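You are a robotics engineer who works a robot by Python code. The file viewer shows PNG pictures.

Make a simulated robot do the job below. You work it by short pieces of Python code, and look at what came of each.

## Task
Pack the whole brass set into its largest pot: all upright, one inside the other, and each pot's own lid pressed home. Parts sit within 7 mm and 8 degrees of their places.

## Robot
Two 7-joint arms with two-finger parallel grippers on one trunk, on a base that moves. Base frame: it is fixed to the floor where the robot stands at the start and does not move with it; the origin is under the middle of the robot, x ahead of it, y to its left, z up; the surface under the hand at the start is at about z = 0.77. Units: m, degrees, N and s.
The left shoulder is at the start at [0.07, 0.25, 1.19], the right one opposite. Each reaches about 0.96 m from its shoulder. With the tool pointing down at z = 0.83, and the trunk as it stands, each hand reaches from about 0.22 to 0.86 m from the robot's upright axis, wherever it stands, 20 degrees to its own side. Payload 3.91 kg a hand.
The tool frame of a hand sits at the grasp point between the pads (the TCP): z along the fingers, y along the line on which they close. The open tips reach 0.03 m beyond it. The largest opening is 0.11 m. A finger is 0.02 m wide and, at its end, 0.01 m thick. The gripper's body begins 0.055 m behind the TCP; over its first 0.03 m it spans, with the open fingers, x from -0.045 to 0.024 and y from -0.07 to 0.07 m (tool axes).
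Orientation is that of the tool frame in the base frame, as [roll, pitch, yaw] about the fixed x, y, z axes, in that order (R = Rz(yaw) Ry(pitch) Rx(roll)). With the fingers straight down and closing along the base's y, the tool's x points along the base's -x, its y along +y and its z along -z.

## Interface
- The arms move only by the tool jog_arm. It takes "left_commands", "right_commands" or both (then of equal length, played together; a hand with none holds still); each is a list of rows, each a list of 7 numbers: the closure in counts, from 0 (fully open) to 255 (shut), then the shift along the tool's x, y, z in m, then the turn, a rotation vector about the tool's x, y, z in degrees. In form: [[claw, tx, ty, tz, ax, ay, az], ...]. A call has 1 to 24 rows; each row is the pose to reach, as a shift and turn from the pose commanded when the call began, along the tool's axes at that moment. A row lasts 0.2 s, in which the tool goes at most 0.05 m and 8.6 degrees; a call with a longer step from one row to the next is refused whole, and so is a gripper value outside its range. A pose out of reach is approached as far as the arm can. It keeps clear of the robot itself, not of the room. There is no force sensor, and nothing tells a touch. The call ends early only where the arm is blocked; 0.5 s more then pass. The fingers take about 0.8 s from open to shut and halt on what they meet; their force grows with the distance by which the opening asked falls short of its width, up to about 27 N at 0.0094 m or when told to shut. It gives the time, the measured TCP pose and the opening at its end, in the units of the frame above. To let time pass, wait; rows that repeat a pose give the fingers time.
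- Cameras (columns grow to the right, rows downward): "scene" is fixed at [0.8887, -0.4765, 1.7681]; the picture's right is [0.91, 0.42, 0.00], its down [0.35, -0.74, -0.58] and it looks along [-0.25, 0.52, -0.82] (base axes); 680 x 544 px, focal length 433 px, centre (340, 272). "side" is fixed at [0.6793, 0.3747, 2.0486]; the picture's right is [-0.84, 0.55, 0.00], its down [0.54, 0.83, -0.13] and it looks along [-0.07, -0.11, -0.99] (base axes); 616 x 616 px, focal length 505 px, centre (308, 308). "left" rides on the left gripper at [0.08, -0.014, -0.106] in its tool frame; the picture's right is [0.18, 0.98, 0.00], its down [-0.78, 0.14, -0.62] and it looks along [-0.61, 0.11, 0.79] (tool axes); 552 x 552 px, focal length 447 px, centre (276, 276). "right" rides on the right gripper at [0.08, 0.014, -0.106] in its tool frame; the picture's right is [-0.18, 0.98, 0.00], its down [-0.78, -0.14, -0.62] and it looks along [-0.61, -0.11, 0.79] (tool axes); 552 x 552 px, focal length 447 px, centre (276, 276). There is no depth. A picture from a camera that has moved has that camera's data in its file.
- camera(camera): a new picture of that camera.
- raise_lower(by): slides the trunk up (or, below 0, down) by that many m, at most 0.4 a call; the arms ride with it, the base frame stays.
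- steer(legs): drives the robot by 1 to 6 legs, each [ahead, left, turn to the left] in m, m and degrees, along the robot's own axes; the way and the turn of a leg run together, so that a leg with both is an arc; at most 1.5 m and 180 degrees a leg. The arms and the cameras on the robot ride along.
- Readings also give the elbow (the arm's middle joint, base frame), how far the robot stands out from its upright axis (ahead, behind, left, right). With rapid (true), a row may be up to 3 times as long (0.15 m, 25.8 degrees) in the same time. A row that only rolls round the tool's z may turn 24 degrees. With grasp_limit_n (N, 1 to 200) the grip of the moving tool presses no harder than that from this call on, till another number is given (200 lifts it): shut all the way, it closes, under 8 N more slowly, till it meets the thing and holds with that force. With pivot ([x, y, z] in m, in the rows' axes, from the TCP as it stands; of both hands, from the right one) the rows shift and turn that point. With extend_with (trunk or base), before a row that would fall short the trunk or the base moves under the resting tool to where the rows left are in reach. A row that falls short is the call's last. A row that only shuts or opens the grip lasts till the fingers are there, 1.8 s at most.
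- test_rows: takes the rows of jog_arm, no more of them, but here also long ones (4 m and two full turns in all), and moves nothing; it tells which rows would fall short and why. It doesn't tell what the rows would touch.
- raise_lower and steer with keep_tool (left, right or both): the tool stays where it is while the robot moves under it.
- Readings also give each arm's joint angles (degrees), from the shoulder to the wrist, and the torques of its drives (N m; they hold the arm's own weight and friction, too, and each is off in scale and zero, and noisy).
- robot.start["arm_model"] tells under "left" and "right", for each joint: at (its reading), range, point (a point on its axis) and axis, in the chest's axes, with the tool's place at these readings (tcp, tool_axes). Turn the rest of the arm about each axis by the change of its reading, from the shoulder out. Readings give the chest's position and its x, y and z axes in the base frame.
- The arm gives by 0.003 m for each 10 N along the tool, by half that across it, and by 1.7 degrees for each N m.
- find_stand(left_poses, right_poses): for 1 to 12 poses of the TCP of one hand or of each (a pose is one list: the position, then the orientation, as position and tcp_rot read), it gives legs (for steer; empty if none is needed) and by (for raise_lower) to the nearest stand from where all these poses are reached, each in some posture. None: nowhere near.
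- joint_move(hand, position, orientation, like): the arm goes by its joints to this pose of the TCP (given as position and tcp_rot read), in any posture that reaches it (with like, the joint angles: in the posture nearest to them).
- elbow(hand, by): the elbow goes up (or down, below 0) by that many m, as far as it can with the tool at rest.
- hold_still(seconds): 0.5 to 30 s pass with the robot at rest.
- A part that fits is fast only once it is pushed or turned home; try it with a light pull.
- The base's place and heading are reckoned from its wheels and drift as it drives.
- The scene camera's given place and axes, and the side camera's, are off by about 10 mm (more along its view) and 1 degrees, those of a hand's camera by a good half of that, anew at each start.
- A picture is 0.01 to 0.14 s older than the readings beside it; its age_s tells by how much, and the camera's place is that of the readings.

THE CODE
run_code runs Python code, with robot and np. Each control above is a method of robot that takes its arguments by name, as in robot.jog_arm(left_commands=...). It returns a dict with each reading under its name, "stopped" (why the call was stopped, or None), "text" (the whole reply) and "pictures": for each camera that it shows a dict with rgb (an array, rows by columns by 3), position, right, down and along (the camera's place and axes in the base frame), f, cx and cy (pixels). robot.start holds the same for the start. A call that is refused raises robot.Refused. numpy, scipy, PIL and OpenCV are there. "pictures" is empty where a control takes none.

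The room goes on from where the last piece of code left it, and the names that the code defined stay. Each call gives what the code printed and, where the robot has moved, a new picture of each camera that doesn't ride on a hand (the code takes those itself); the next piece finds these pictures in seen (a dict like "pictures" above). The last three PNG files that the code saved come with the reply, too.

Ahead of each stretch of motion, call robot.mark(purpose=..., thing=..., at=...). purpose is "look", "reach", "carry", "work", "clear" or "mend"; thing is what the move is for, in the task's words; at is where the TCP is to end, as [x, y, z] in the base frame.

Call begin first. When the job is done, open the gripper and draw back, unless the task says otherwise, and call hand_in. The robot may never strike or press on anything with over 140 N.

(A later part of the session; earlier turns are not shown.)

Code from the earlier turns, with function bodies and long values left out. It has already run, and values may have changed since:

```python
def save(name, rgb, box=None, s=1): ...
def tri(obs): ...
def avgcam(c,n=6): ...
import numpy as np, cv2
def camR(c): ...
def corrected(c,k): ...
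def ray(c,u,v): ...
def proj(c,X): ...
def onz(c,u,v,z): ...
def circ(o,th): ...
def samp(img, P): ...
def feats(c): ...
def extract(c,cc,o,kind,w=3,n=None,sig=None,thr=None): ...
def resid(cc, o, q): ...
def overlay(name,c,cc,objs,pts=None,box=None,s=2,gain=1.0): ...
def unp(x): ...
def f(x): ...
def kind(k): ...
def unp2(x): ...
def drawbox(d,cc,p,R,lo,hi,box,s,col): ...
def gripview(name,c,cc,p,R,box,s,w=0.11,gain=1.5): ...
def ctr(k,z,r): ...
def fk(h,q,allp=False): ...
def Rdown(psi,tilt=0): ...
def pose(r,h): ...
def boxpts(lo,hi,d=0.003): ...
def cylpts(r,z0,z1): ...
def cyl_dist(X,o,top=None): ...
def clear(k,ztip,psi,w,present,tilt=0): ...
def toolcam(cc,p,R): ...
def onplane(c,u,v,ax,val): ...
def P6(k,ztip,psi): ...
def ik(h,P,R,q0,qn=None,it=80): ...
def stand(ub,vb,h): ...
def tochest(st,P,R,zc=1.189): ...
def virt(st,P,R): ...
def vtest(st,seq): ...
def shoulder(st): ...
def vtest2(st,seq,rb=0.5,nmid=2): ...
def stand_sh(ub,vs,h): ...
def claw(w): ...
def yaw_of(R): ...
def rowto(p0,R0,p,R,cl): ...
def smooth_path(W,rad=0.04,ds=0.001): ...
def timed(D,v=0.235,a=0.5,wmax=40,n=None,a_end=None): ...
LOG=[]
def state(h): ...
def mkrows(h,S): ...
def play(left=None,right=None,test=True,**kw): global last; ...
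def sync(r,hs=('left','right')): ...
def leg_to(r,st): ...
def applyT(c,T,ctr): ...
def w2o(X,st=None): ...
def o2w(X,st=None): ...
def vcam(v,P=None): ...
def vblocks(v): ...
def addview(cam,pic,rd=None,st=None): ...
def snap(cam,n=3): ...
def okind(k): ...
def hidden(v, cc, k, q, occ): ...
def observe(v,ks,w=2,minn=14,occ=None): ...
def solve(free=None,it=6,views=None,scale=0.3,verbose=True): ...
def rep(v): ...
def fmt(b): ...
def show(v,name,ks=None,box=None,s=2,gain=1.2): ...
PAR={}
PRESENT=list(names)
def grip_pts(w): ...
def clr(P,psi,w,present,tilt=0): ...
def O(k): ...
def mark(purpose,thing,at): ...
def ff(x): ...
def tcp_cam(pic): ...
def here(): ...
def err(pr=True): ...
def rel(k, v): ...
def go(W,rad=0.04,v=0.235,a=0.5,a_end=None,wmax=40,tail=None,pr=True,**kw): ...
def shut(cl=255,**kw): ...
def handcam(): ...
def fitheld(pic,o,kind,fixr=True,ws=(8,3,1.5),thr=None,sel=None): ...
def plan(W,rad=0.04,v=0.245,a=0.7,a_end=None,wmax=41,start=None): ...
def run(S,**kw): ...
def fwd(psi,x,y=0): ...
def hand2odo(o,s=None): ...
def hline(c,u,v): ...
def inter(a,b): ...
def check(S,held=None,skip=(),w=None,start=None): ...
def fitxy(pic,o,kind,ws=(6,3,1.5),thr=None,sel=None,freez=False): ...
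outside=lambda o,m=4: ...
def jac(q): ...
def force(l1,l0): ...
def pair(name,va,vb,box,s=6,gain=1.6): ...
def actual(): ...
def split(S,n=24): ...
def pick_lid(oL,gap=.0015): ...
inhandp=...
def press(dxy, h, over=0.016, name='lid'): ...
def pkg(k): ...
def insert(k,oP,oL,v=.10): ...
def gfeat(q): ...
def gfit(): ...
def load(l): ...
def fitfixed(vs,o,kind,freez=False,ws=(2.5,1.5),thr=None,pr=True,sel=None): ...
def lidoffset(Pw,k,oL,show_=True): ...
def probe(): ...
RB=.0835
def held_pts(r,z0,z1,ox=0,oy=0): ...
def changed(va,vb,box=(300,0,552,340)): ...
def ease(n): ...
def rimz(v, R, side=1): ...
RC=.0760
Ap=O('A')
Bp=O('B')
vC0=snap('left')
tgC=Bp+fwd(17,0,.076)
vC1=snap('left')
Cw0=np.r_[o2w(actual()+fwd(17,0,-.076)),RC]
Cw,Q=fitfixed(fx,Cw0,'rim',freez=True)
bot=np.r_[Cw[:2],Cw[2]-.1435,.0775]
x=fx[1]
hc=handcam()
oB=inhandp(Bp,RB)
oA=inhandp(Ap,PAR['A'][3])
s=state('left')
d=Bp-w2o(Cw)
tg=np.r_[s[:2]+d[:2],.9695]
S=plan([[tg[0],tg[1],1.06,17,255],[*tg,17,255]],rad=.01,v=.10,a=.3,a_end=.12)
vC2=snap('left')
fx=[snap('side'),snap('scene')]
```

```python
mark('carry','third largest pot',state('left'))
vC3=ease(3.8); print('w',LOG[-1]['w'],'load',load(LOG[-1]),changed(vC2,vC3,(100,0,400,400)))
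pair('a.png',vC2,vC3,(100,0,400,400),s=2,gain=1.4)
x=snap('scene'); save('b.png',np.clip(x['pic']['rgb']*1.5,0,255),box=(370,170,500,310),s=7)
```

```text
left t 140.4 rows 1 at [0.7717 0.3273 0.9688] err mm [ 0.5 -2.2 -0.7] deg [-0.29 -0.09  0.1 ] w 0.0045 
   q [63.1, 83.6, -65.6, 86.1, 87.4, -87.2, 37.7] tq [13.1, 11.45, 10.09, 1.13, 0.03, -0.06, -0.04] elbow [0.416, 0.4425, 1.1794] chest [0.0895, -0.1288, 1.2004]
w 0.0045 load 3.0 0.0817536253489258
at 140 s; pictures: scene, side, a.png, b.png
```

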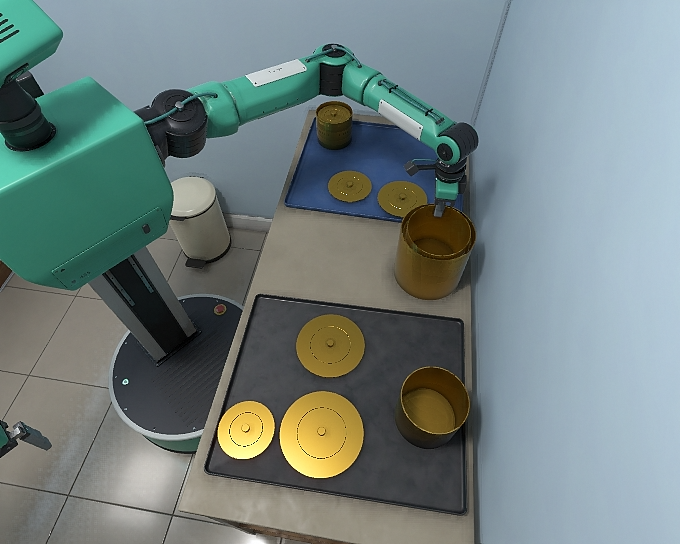

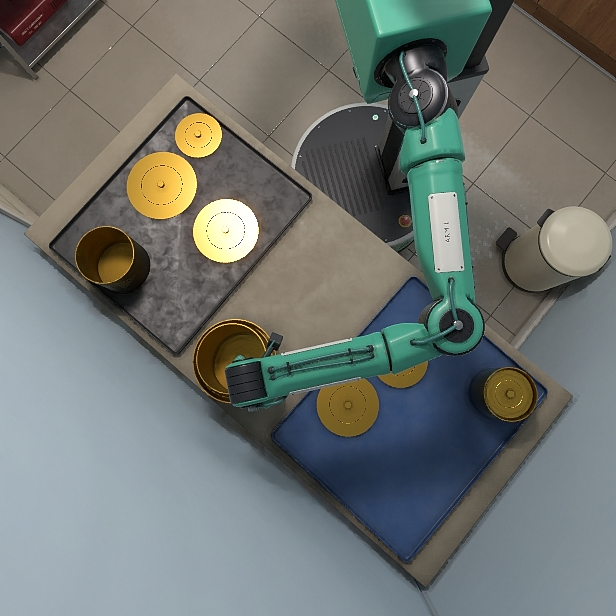

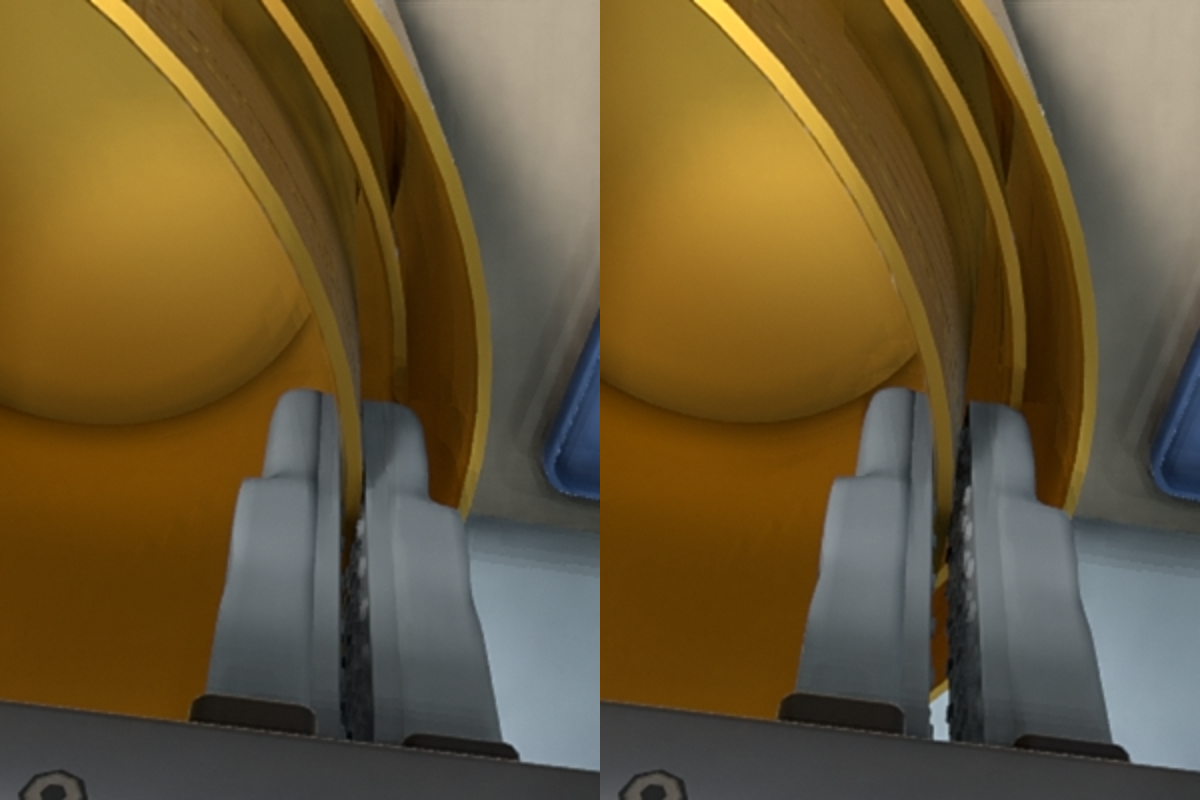

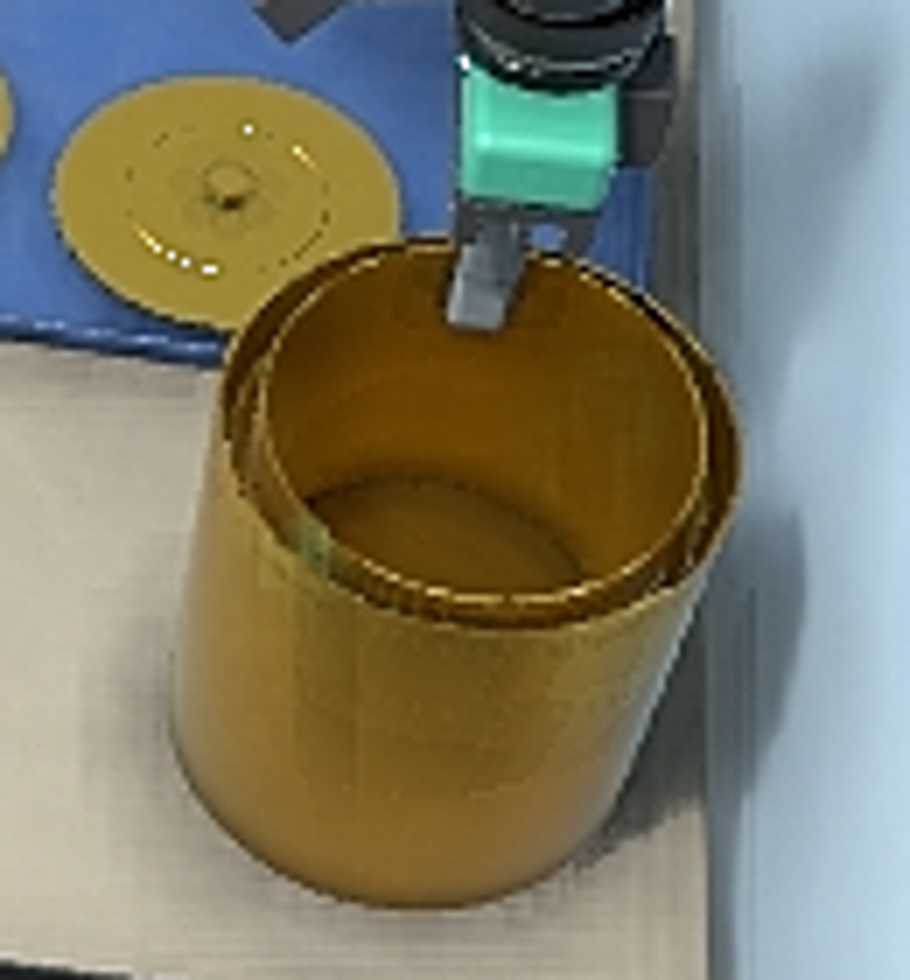

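```python
vC4=ease(3.25); print('w',LOG[-1]['w'],'load',load(LOG[-1]),changed(vC3,vC4,(100,0,400,400)))
pair('a.png',vC3,vC4,(100,0,400,400),s=2,gain=1.4)
x=snap('scene'); save('b.png',np.clip(x['pic']['rgb']*1.5,0,255),box=(370,170,500,310),s=7)
```

```text
left t 140.6 rows 1 at [0.7717 0.3273 0.9687] err mm [ 0.5 -2.2 -0.8] deg [-0.29 -0.09  0.1 ] w 0.0045 
   q [63.1, 83.6, -65.6, 86.1, 87.5, -87.1, 37.8] tq [13.78, 12.04, 10.34, 1.13, 0.05, -0.23, -0.14] elbow [0.416, 0.4425, 1.1794] chest [0.0896, -0.1289, 1.2004]
w 0.0045 load 4.3 0.01849024404393136
at 141 s; pictures: scene, side, a.png, b.png
```

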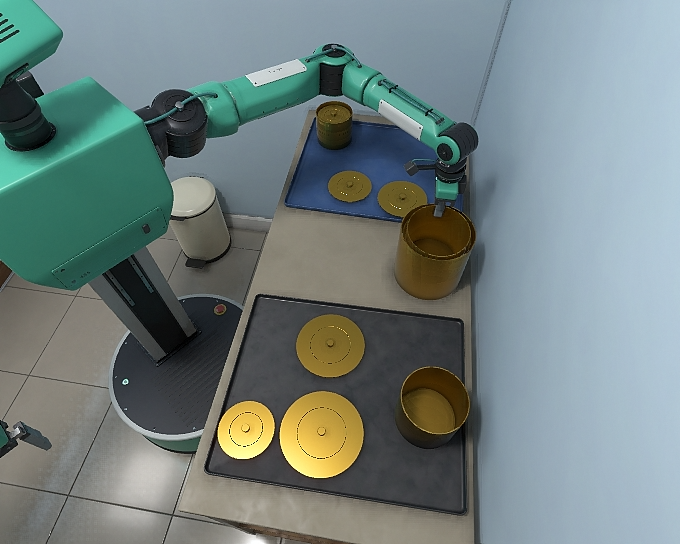

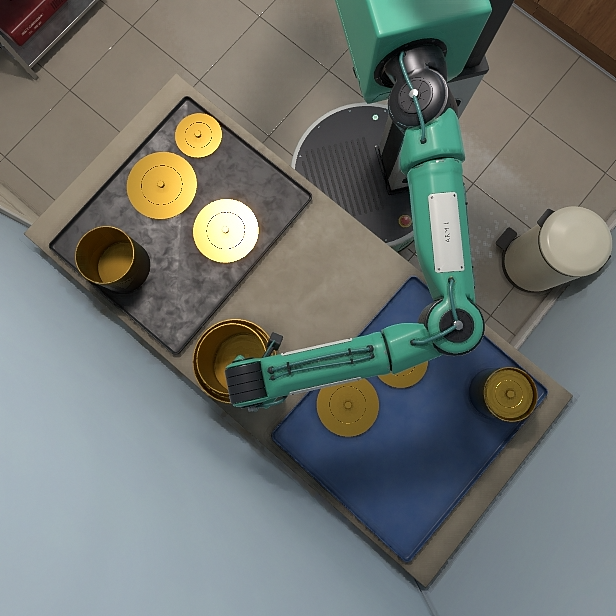

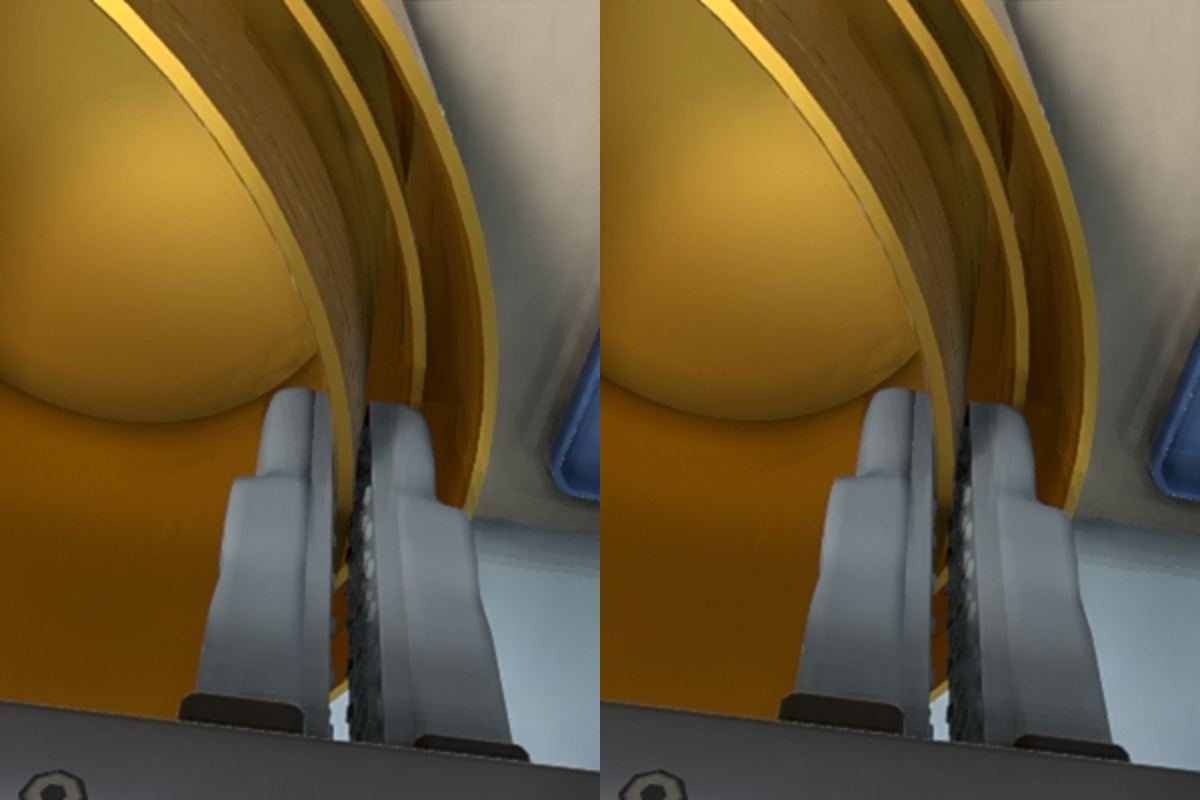

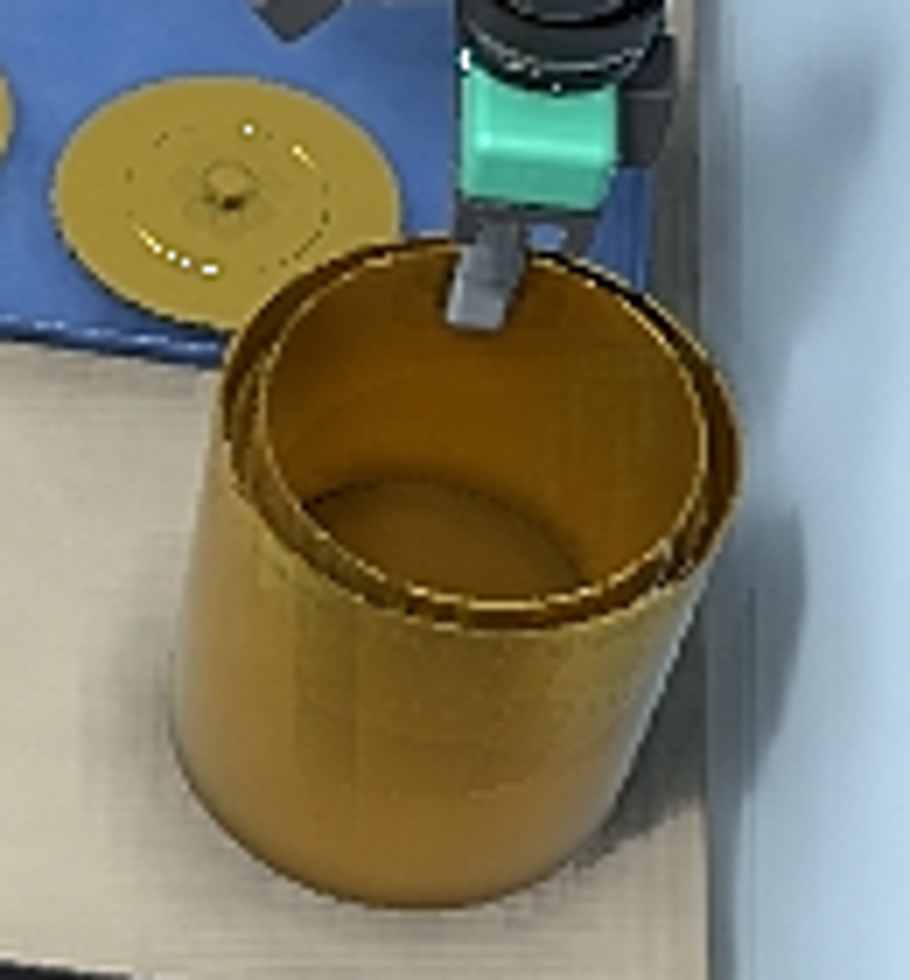

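```python
vC5=ease(2.85); print('w',LOG[-1]['w'],'load',load(LOG[-1]),changed(vC4,vC5,(100,0,400,400)))
pair('a.png',vC4,vC5,(100,0,400,400),s=2,gain=1.4)
x=snap('scene'); save('b.png',np.clip(x['pic']['rgb']*1.5,0,255),box=(370,170,500,310),s=7)
```

```text
left t 140.9 rows 1 at [0.7716 0.3275 0.9688] err mm [ 0.4 -2.  -0.7] deg [-0.29 -0.09  0.1 ] w 0.0045 
   q [63.1, 83.6, -65.6, 86.1, 87.5, -87.1, 37.8] tq [13.66, 11.89, 10.38, 1.38, -0.01, -0.04, -0.05] elbow [0.416, 0.4425, 1.1794] chest [0.0895, -0.1288, 1.2004]
w 0.0045 load 4.1 0.018044499023200974
at 141 s; pictures: scene, side, a.png, b.png
```

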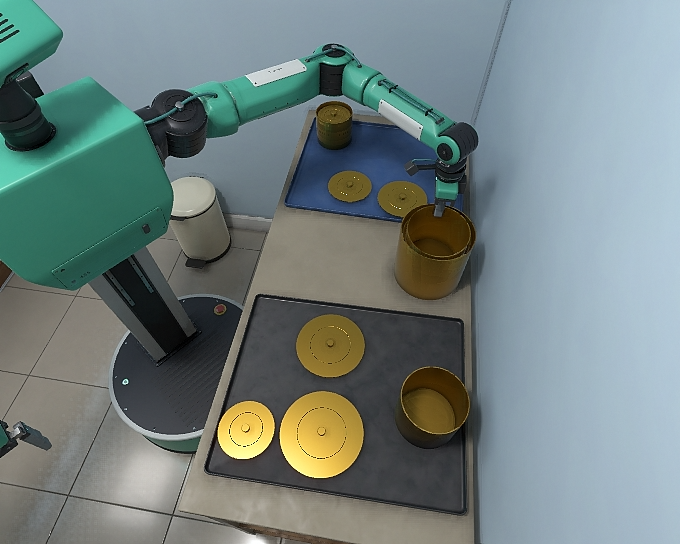

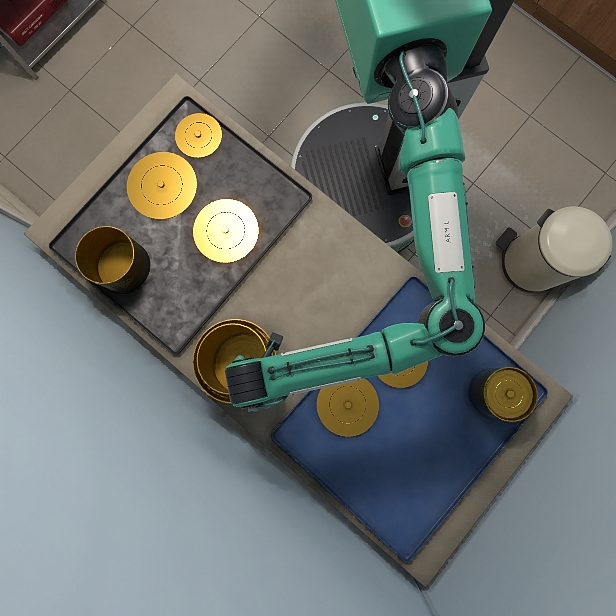

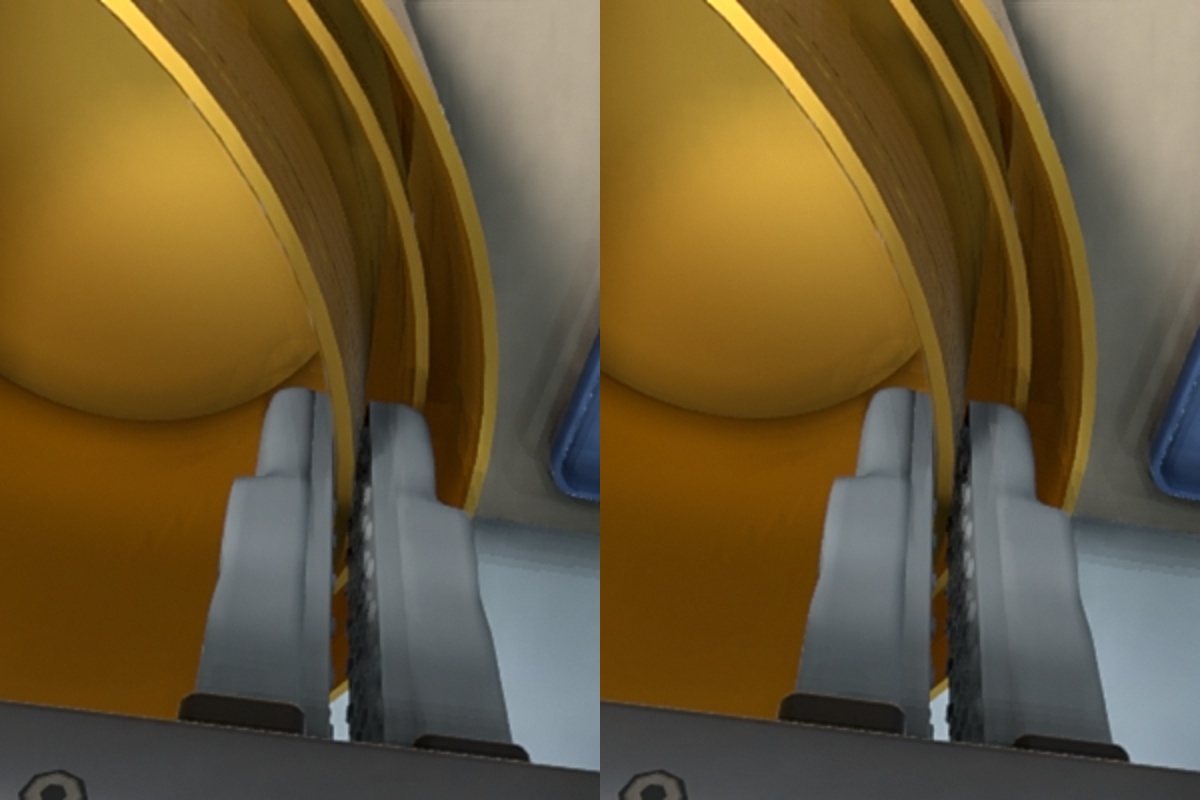

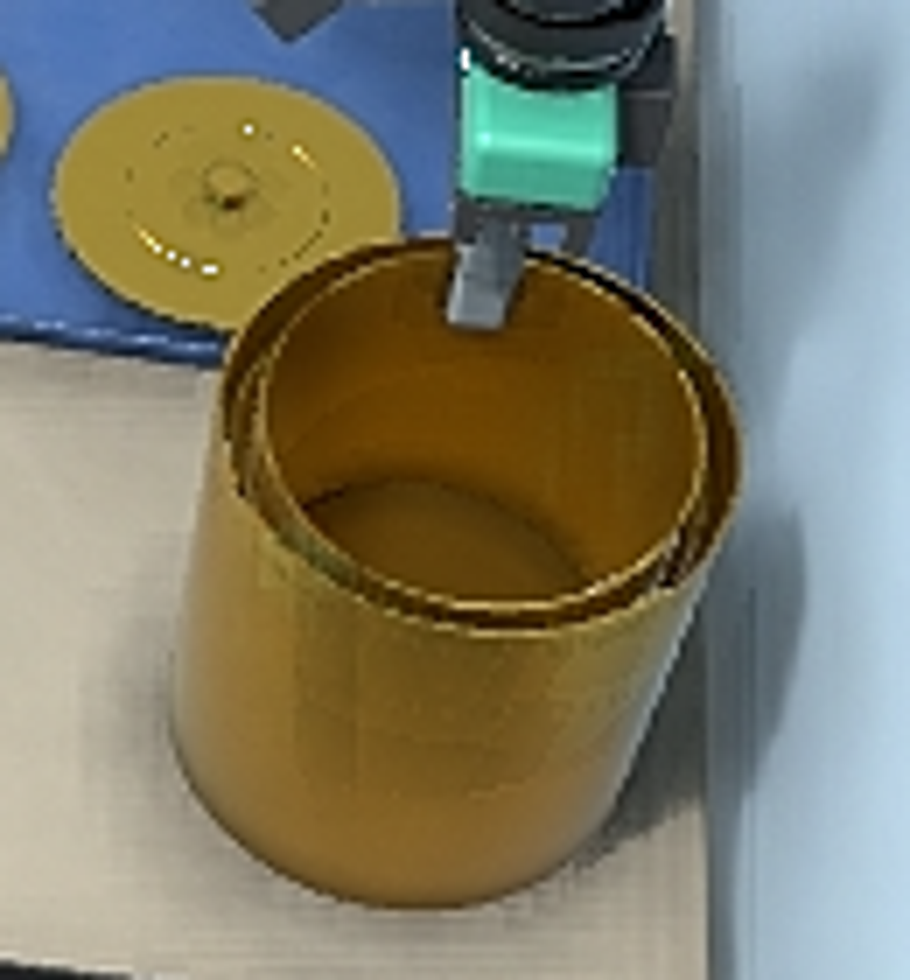

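```python
vC6=ease(2.5); print('w',LOG[-1]['w'],'load',load(LOG[-1]),changed(vC5,vC6,(100,0,400,400)))
pair('a.png',vC5,vC6,(100,0,400,400),s=2,gain=1.4)
x=snap('scene'); save('b.png',np.clip(x['pic']['rgb']*1.5,0,255),box=(370,170,500,310),s=7)
```

```text
left t 141.3 rows 1 at [0.7716 0.3276 0.9688] err mm [ 0.4 -1.9 -0.7] deg [-0.29 -0.09  0.1 ] w 0.004 
   q [63.1, 83.6, -65.6, 86.1, 87.5, -87.1, 37.7] tq [13.53, 11.33, 10.26, 1.25, 0.17, 0.04, -0.11] elbow [0.416, 0.4425, 1.1794] chest [0.0895, -0.1288, 1.2004]
w 0.004 load 3.6 0.06075833334502381
at 141 s; pictures: scene, side, a.png, b.png
```

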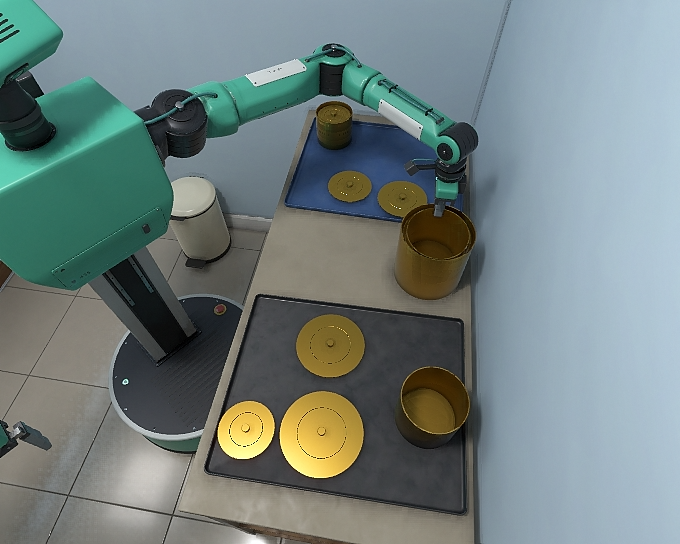

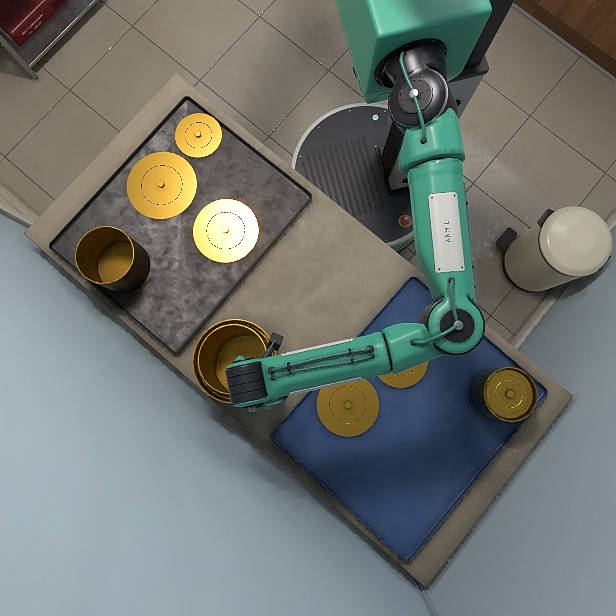

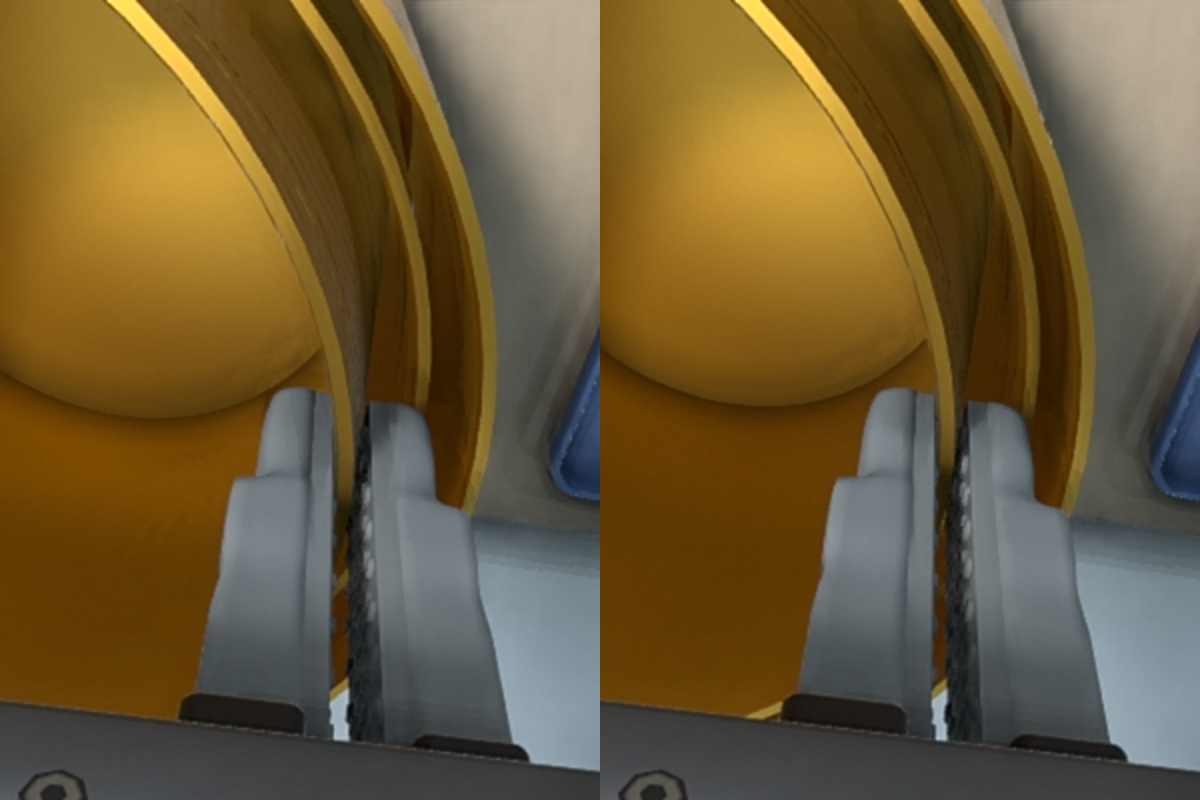

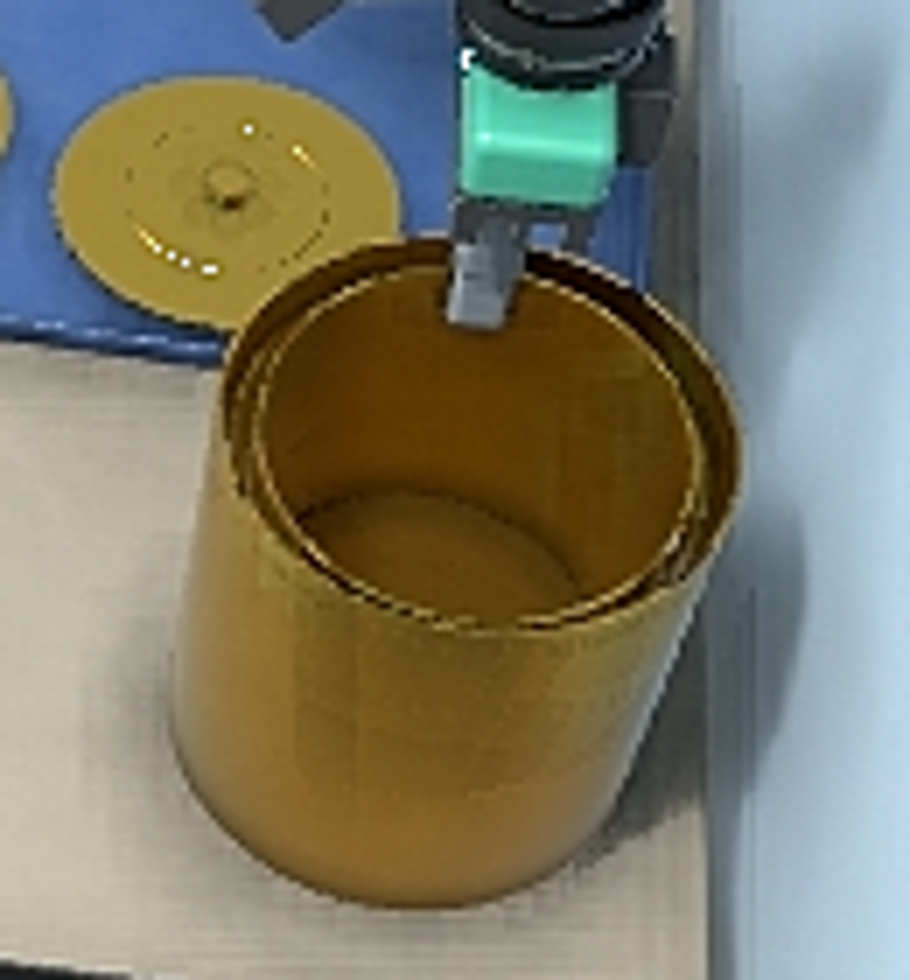

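```python
vC7=ease(2.25); print('w',LOG[-1]['w'],'load',load(LOG[-1]),changed(vC6,vC7,(100,0,400,400)))
pair('a.png',vC6,vC7,(100,0,400,400),s=2,gain=1.4)
x=snap('scene'); save('b.png',np.clip(x['pic']['rgb']*1.5,0,255),box=(370,170,500,310),s=7)
```

```text
left t 142.2 rows 1 at [0.7715 0.3288 0.9704] err mm [ 0.3 -0.7  0.9] deg [-0.22  0.04  0.2 ] w 0.0001 
   q [63.1, 83.5, -65.5, 86.1, 87.4, -87.5, 37.8] tq [11.75, 9.73, 9.14, 1.45, 0.17, -0.05, -0.06] elbow [0.4127, 0.4418, 1.1807] chest [0.0887, -0.1293, 1.1989]
w 0.0001 load -0.5 0.15429775193753859
at 142 s; pictures: scene, side, a.png, b.png
```

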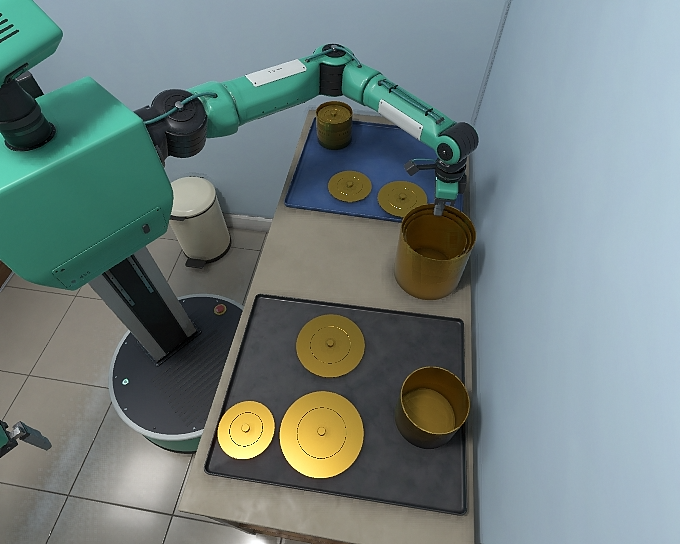

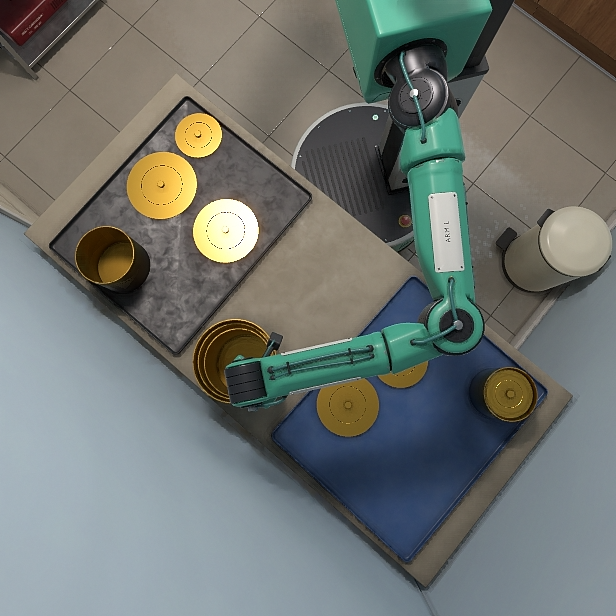

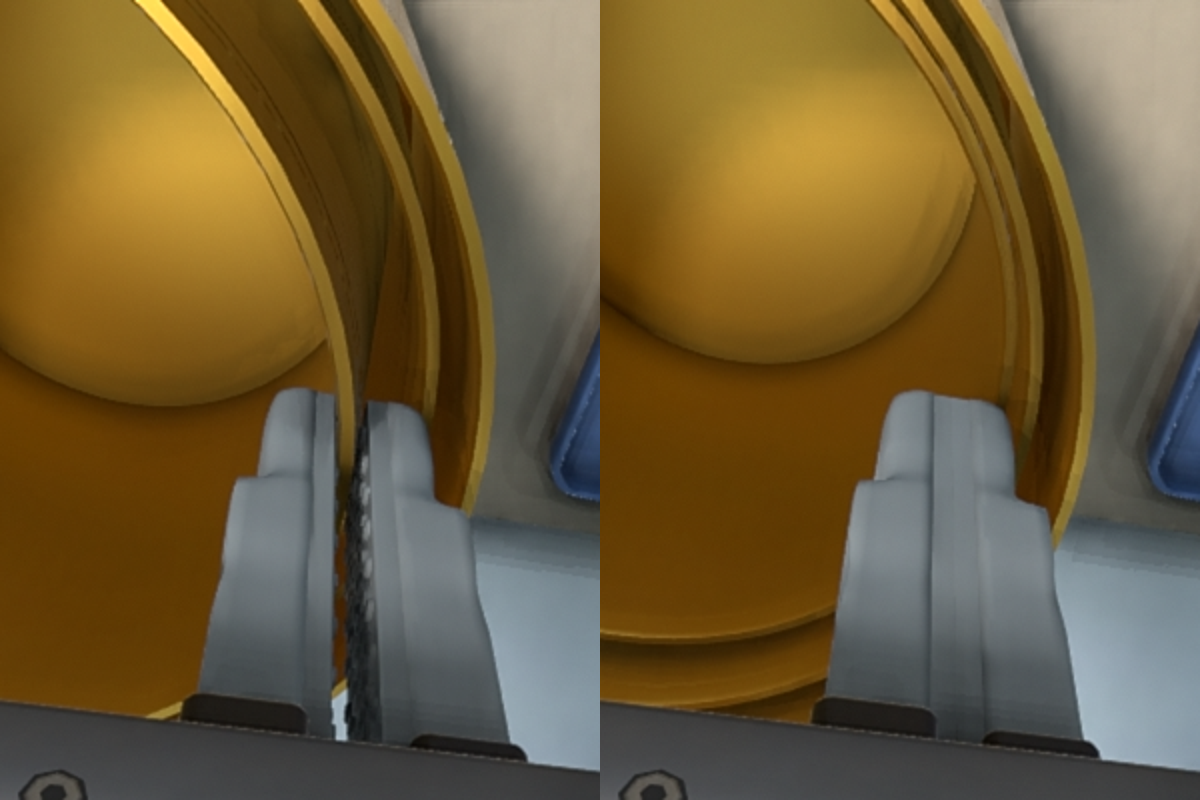

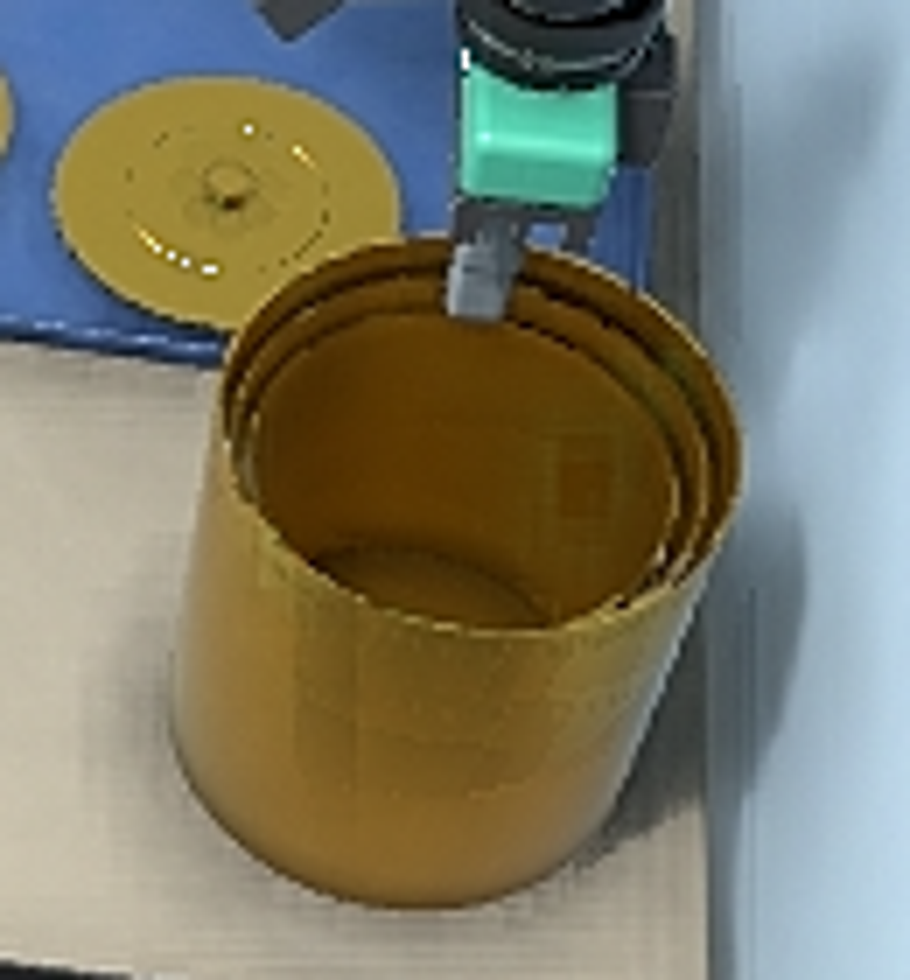

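```python
PRESENT.remove('C')
fx=[snap('side'),snap('scene')]
A1,QA=fitfixed(fx[:1],PAR['A'],'rim',ws=(1.5,1.0))
B1,QB=fitfixed(fx[:1],np.r_[o2w([.7925,.2605,.9366]),PAR['B'][3]],'rim',ws=(1.2,1.0))
C1,QC=fitfixed(fx[:1],np.r_[o2w([.7912,.265,.922]),PAR['C'][3]],'rim',ws=(1.2,1.0))
c=proj(vcam(fx[0]),A1[:3])[0]; b=(int(c[0]-55),int(c[1]-55),int(c[0]+55),int(c[1]+55))
overlay('a.png',fx[0]['pic'],vcam(fx[0]),{'':A1,' ':B1,'  ':C1},[QA[0],QB[0],QC[0]],box=b,s=9,gain=1.5)
overlay('b.png',vC7['pic'],handcam(),{'':inhandp(w2o(A1),A1[3]),' ':inhandp(w2o(B1),B1[3]),'  ':inhandp(w2o(C1),C1[3])},None,s=1.8,gain=1.4)
X=grip_pts(.11)
for z in np.unique(X[:,2].round(4))[::-1][:30]:
    m=np.abs(X[:,2]-z)<1e-4; print(z, X[m,0].min().round(4),X[m,0].max().round(4),X[m,1].min().round(4),X[m,1].max().round(4))
```

```text
fixed fit odo [0.7927 0.2619 0.9511] n [133] med 0.1
fixed fit odo [0.7918 0.2626 0.9366] n [132] med 0.09
fixed fit odo [0.7907 0.2666 0.922 ] n [127] med 0.09
0.03 -0.01 0.01 -0.065 0.065
0.0268 -0.01 0.01 -0.065 0.065
0.0235 -0.01 0.01 -0.065 0.065
0.0202 -0.01 0.01 -0.065 0.065
0.017 -0.01 0.01 -0.065 0.065
0.0138 -0.01 0.01 -0.065 0.065
0.0105 -0.01 0.01 -0.065 0.065
0.0072 -0.01 0.01 -0.065 0.065
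0.004 -0.0105 0.0105 -0.0698 0.0698
0.0009 -0.0105 0.0105 -0.0698 0.0698
-0.0022 -0.0105 0.0105 -0.0698 0.0698
-0.0053 -0.0105 0.0105 -0.0698 0.0698
-0.0084 -0.0105 0.0105 -0.0698 0.0698
-0.0115 -0.0105 0.0105 -0.0698 0.0698
-0.0146 -0.0105 0.0105 -0.0698 0.0698
-0.0177 -0.0105 0.0105 -0.0698 0.0698
-0.0208 -0.0105 0.0105 -0.0698 0.0698
-0.0239 -0.0105 0.0105 -0.0698 0.0698
-0.0271 -0.0105 0.0105 -0.0698 0.0698
-0.0302 -0.0105 0.0105 -0.0698 0.0698
-0.0333 -0.0105 0.0105 -0.0698 0.0698
-0.0364 -0.0105 0.0105 -0.0698 0.0698
-0.0395 -0.0105 0.0105 -0.0698 0.0698
-0.0426 -0.0105 0.0105 -0.0698 0.0698
-0.0457 -0.0105 0.0105 -0.0698 0.0698
-0.0488 -0.0105 0.0105 -0.0698 0.0698
-0.0519 -0.0105 0.0105 -0.0698 0.0698
-0.055 -0.045 0.024 -0.0698 0.0698
-0.0581 -0.045 0.024 -0.06 0.06
-0.0582 -0.045 -0.024 -0.02 0.02
at 142 s; pictures: a.png, b.png
```

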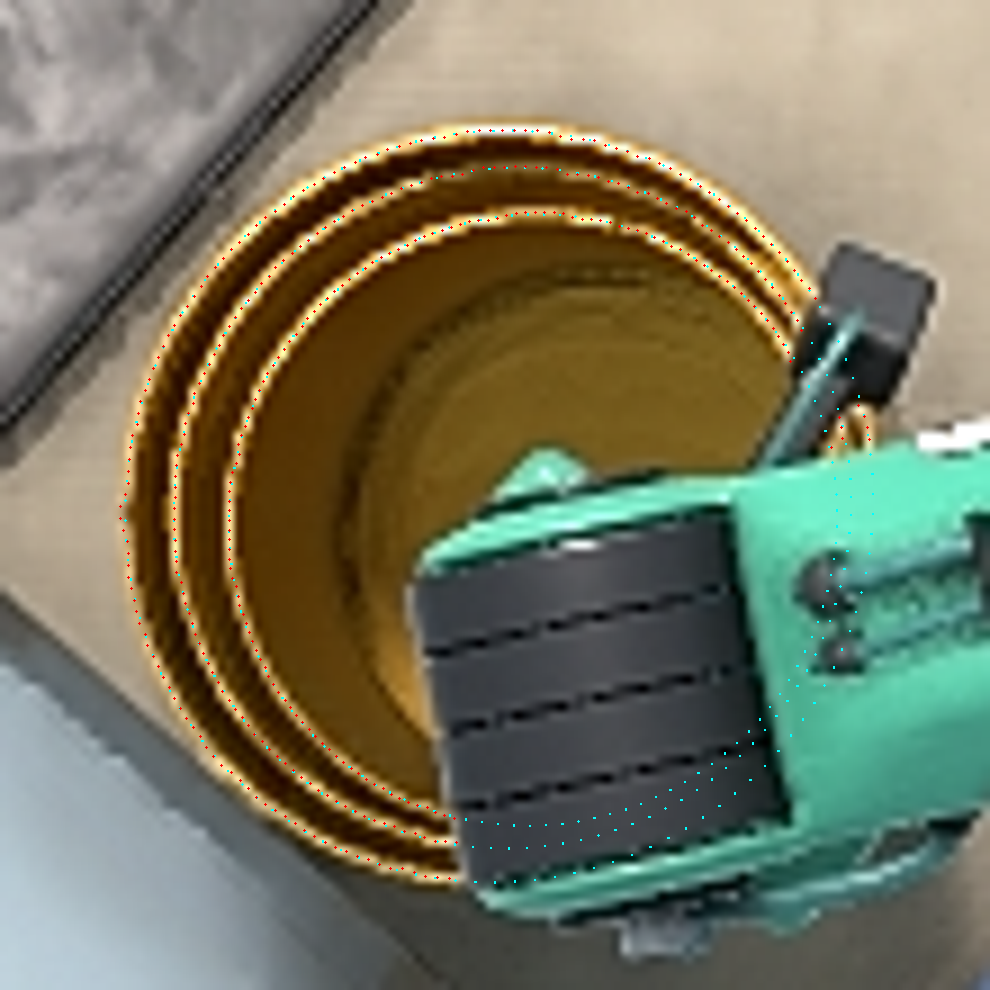

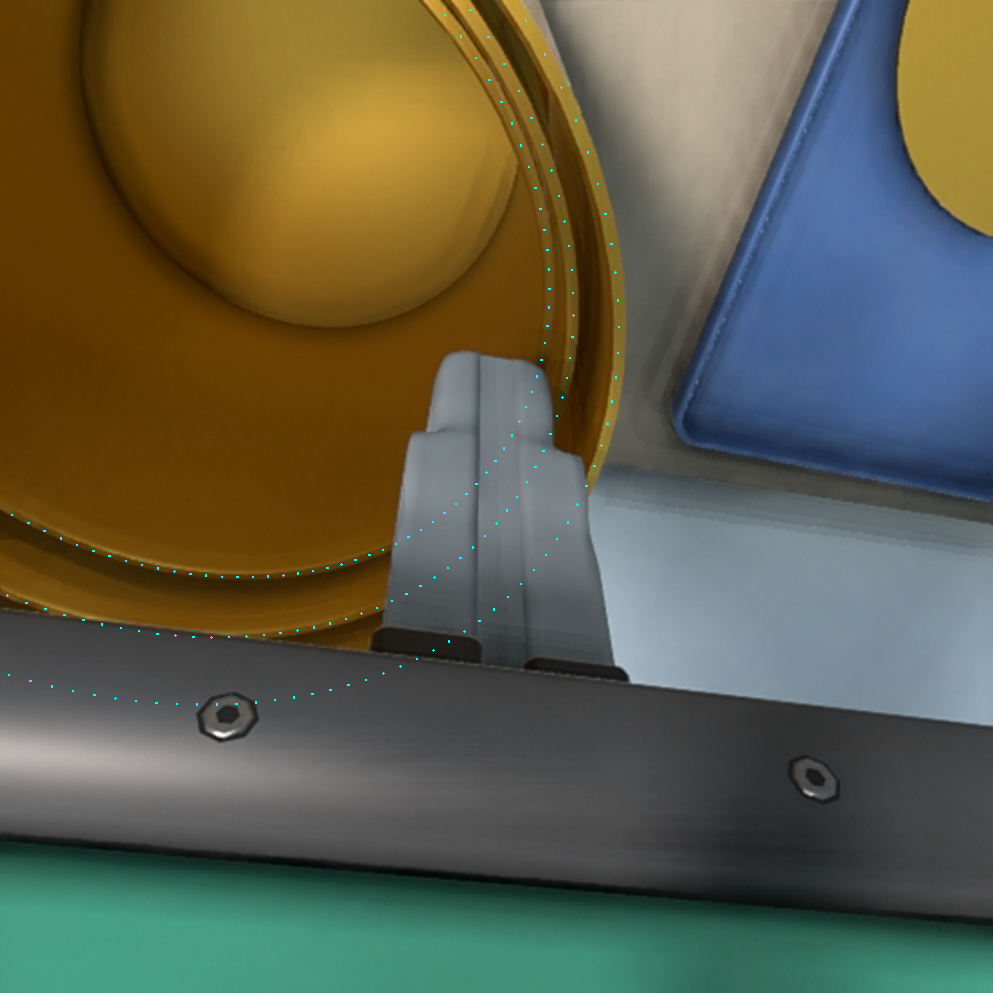

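```python
PAR['A']=A1; PAR['B']=B1; PAR['C']=C1; Ap=O('A'); Bp=O('B'); Cp=O('C')
D1,QD=fitfixed(fx,PAR['D'],'rim',ws=(2.0,1.2)); PAR['D']=D1; Dp=O('D'); print(Dp)
s=state('left'); W80=claw(.084)
S=plan([[s[0],s[1],1.025,17,255],[.86,.08,1.015,17,W80],[Dp[0],Dp[1],.985,17,W80],[Dp[0],Dp[1],Dp[2]+.045,17,W80]],rad=[0,.035,.05,.04,0],v=.24,a=.6,a_end=.25)
print(S.round(3)); 
check(S[3:],start=S[2])
```

```text
fixed fit odo [ 0.9241 -0.1213  0.901 ] n [200, 200] med 0.1
[ 0.92406302 -0.1213393   0.90100672]
[[ 7.71000e-01  3.30000e-01  9.83000e-01  1.70000e+01  2.55000e+02]
 [ 7.74000e-01  3.21000e-01  1.01700e+00  1.70000e+01  2.48096e+02]
 [ 7.89000e-01  2.78000e-01  1.02300e+00  1.70000e+01  2.15036e+02]
 [ 8.05000e-01  2.34000e-01  1.02100e+00  1.70000e+01  1.80776e+02]
 [ 8.21000e-01  1.91000e-01  1.01900e+00  1.70000e+01  1.46515e+02]
 [ 8.36000e-01  1.47000e-01  1.01800e+00  1.70000e+01  1.12254e+02]
 [ 8.52000e-01  1.03000e-01  1.01600e+00  1.70000e+01  8.04460e+01]
 [ 8.67000e-01  5.90000e-02  1.01100e+00  1.70000e+01  6.30340e+01]
 [ 8.81000e-01  1.50000e-02  1.00500e+00  1.70000e+01  6.02730e+01]
 [ 8.95000e-01 -2.90000e-02  9.99000e-01  1.70000e+01  6.02730e+01]
 [ 9.08000e-01 -7.00000e-02  9.93000e-01  1.70000e+01  6.02730e+01]
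 [ 9.18000e-01 -1.02000e-01  9.85000e-01  1.70000e+01  6.02730e+01]
 [ 9.23000e-01 -1.18000e-01  9.67000e-01  1.70000e+01  6.02730e+01]
 [ 9.24000e-01 -1.21000e-01  9.52000e-01  1.70000e+01  6.02730e+01]
 [ 9.24000e-01 -1.21000e-01  9.46000e-01  1.70000e+01  6.02730e+01]]
rows 12 clearance ['D 15 mm @12', 'A 36 mm @4', 'back 56 mm @12', 'L1 182 mm @12']
at 142 s; pictures: none, as the robot has not moved
```

```python
mark('reach','fourth largest pot',Dp+[0,0,-.018])
run(S,grasp_limit_n=200)
vD0=snap('left'); fx=[snap('side'),snap('scene')]
oD,q=fitxy(vD0['pic'],inhandp(Dp,PAR['D'][3]),'rim',freez=True); print('pred',(inhandp(Dp,PAR['D'][3])*1000).round(1))
overlay('a.png',vD0['pic'],handcam(),{'':oD},[q],s=1.6,gain=1.4)
A1,QA=fitfixed(fx[:1],PAR['A'],'rim',ws=(1.2,1.0)); B1,QB=fitfixed(fx[:1],PAR['B'],'rim',ws=(1.2,1.0)); C1,QC=fitfixed(fx[:1],PAR['C'],'rim',ws=(1.2,1.0))
```

```text
left t 146.2 rows 15 at [ 0.9237 -0.1205  0.9447] err mm [-0.4  0.8 -1.3] deg [ 0.12 -0.07 -0.1 ] w 0.0839 
   q [78.8, 24.1, -73.6, 47.5, 74.4, -91.5, 57.2] tq [31.18, 1.01, 6.72, 3.67, 0.17, 0.04, -0.11] elbow [0.6242, 0.1049, 1.1312] chest [0.0891, -0.1311, 1.1984]
tcp by camera [ 0.9262 -0.1214  0.9443] err [ 2.1 -0.  -1.8] [ 0.11 -0.07 -0.18]
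fit [  0.37   0.   -43.11  68.39] n 214 med 0.16
pred [ -0.9  -0.1 -43.5  68.4]
fixed fit odo [0.7926 0.2617 0.9511] n [197] med 0.1
fixed fit odo [0.7918 0.2625 0.9366] n [195] med 0.1
fixed fit odo [0.7907 0.2665 0.922 ] n [176] med 0.1
at 146 s; pictures: scene, side, a.png
```

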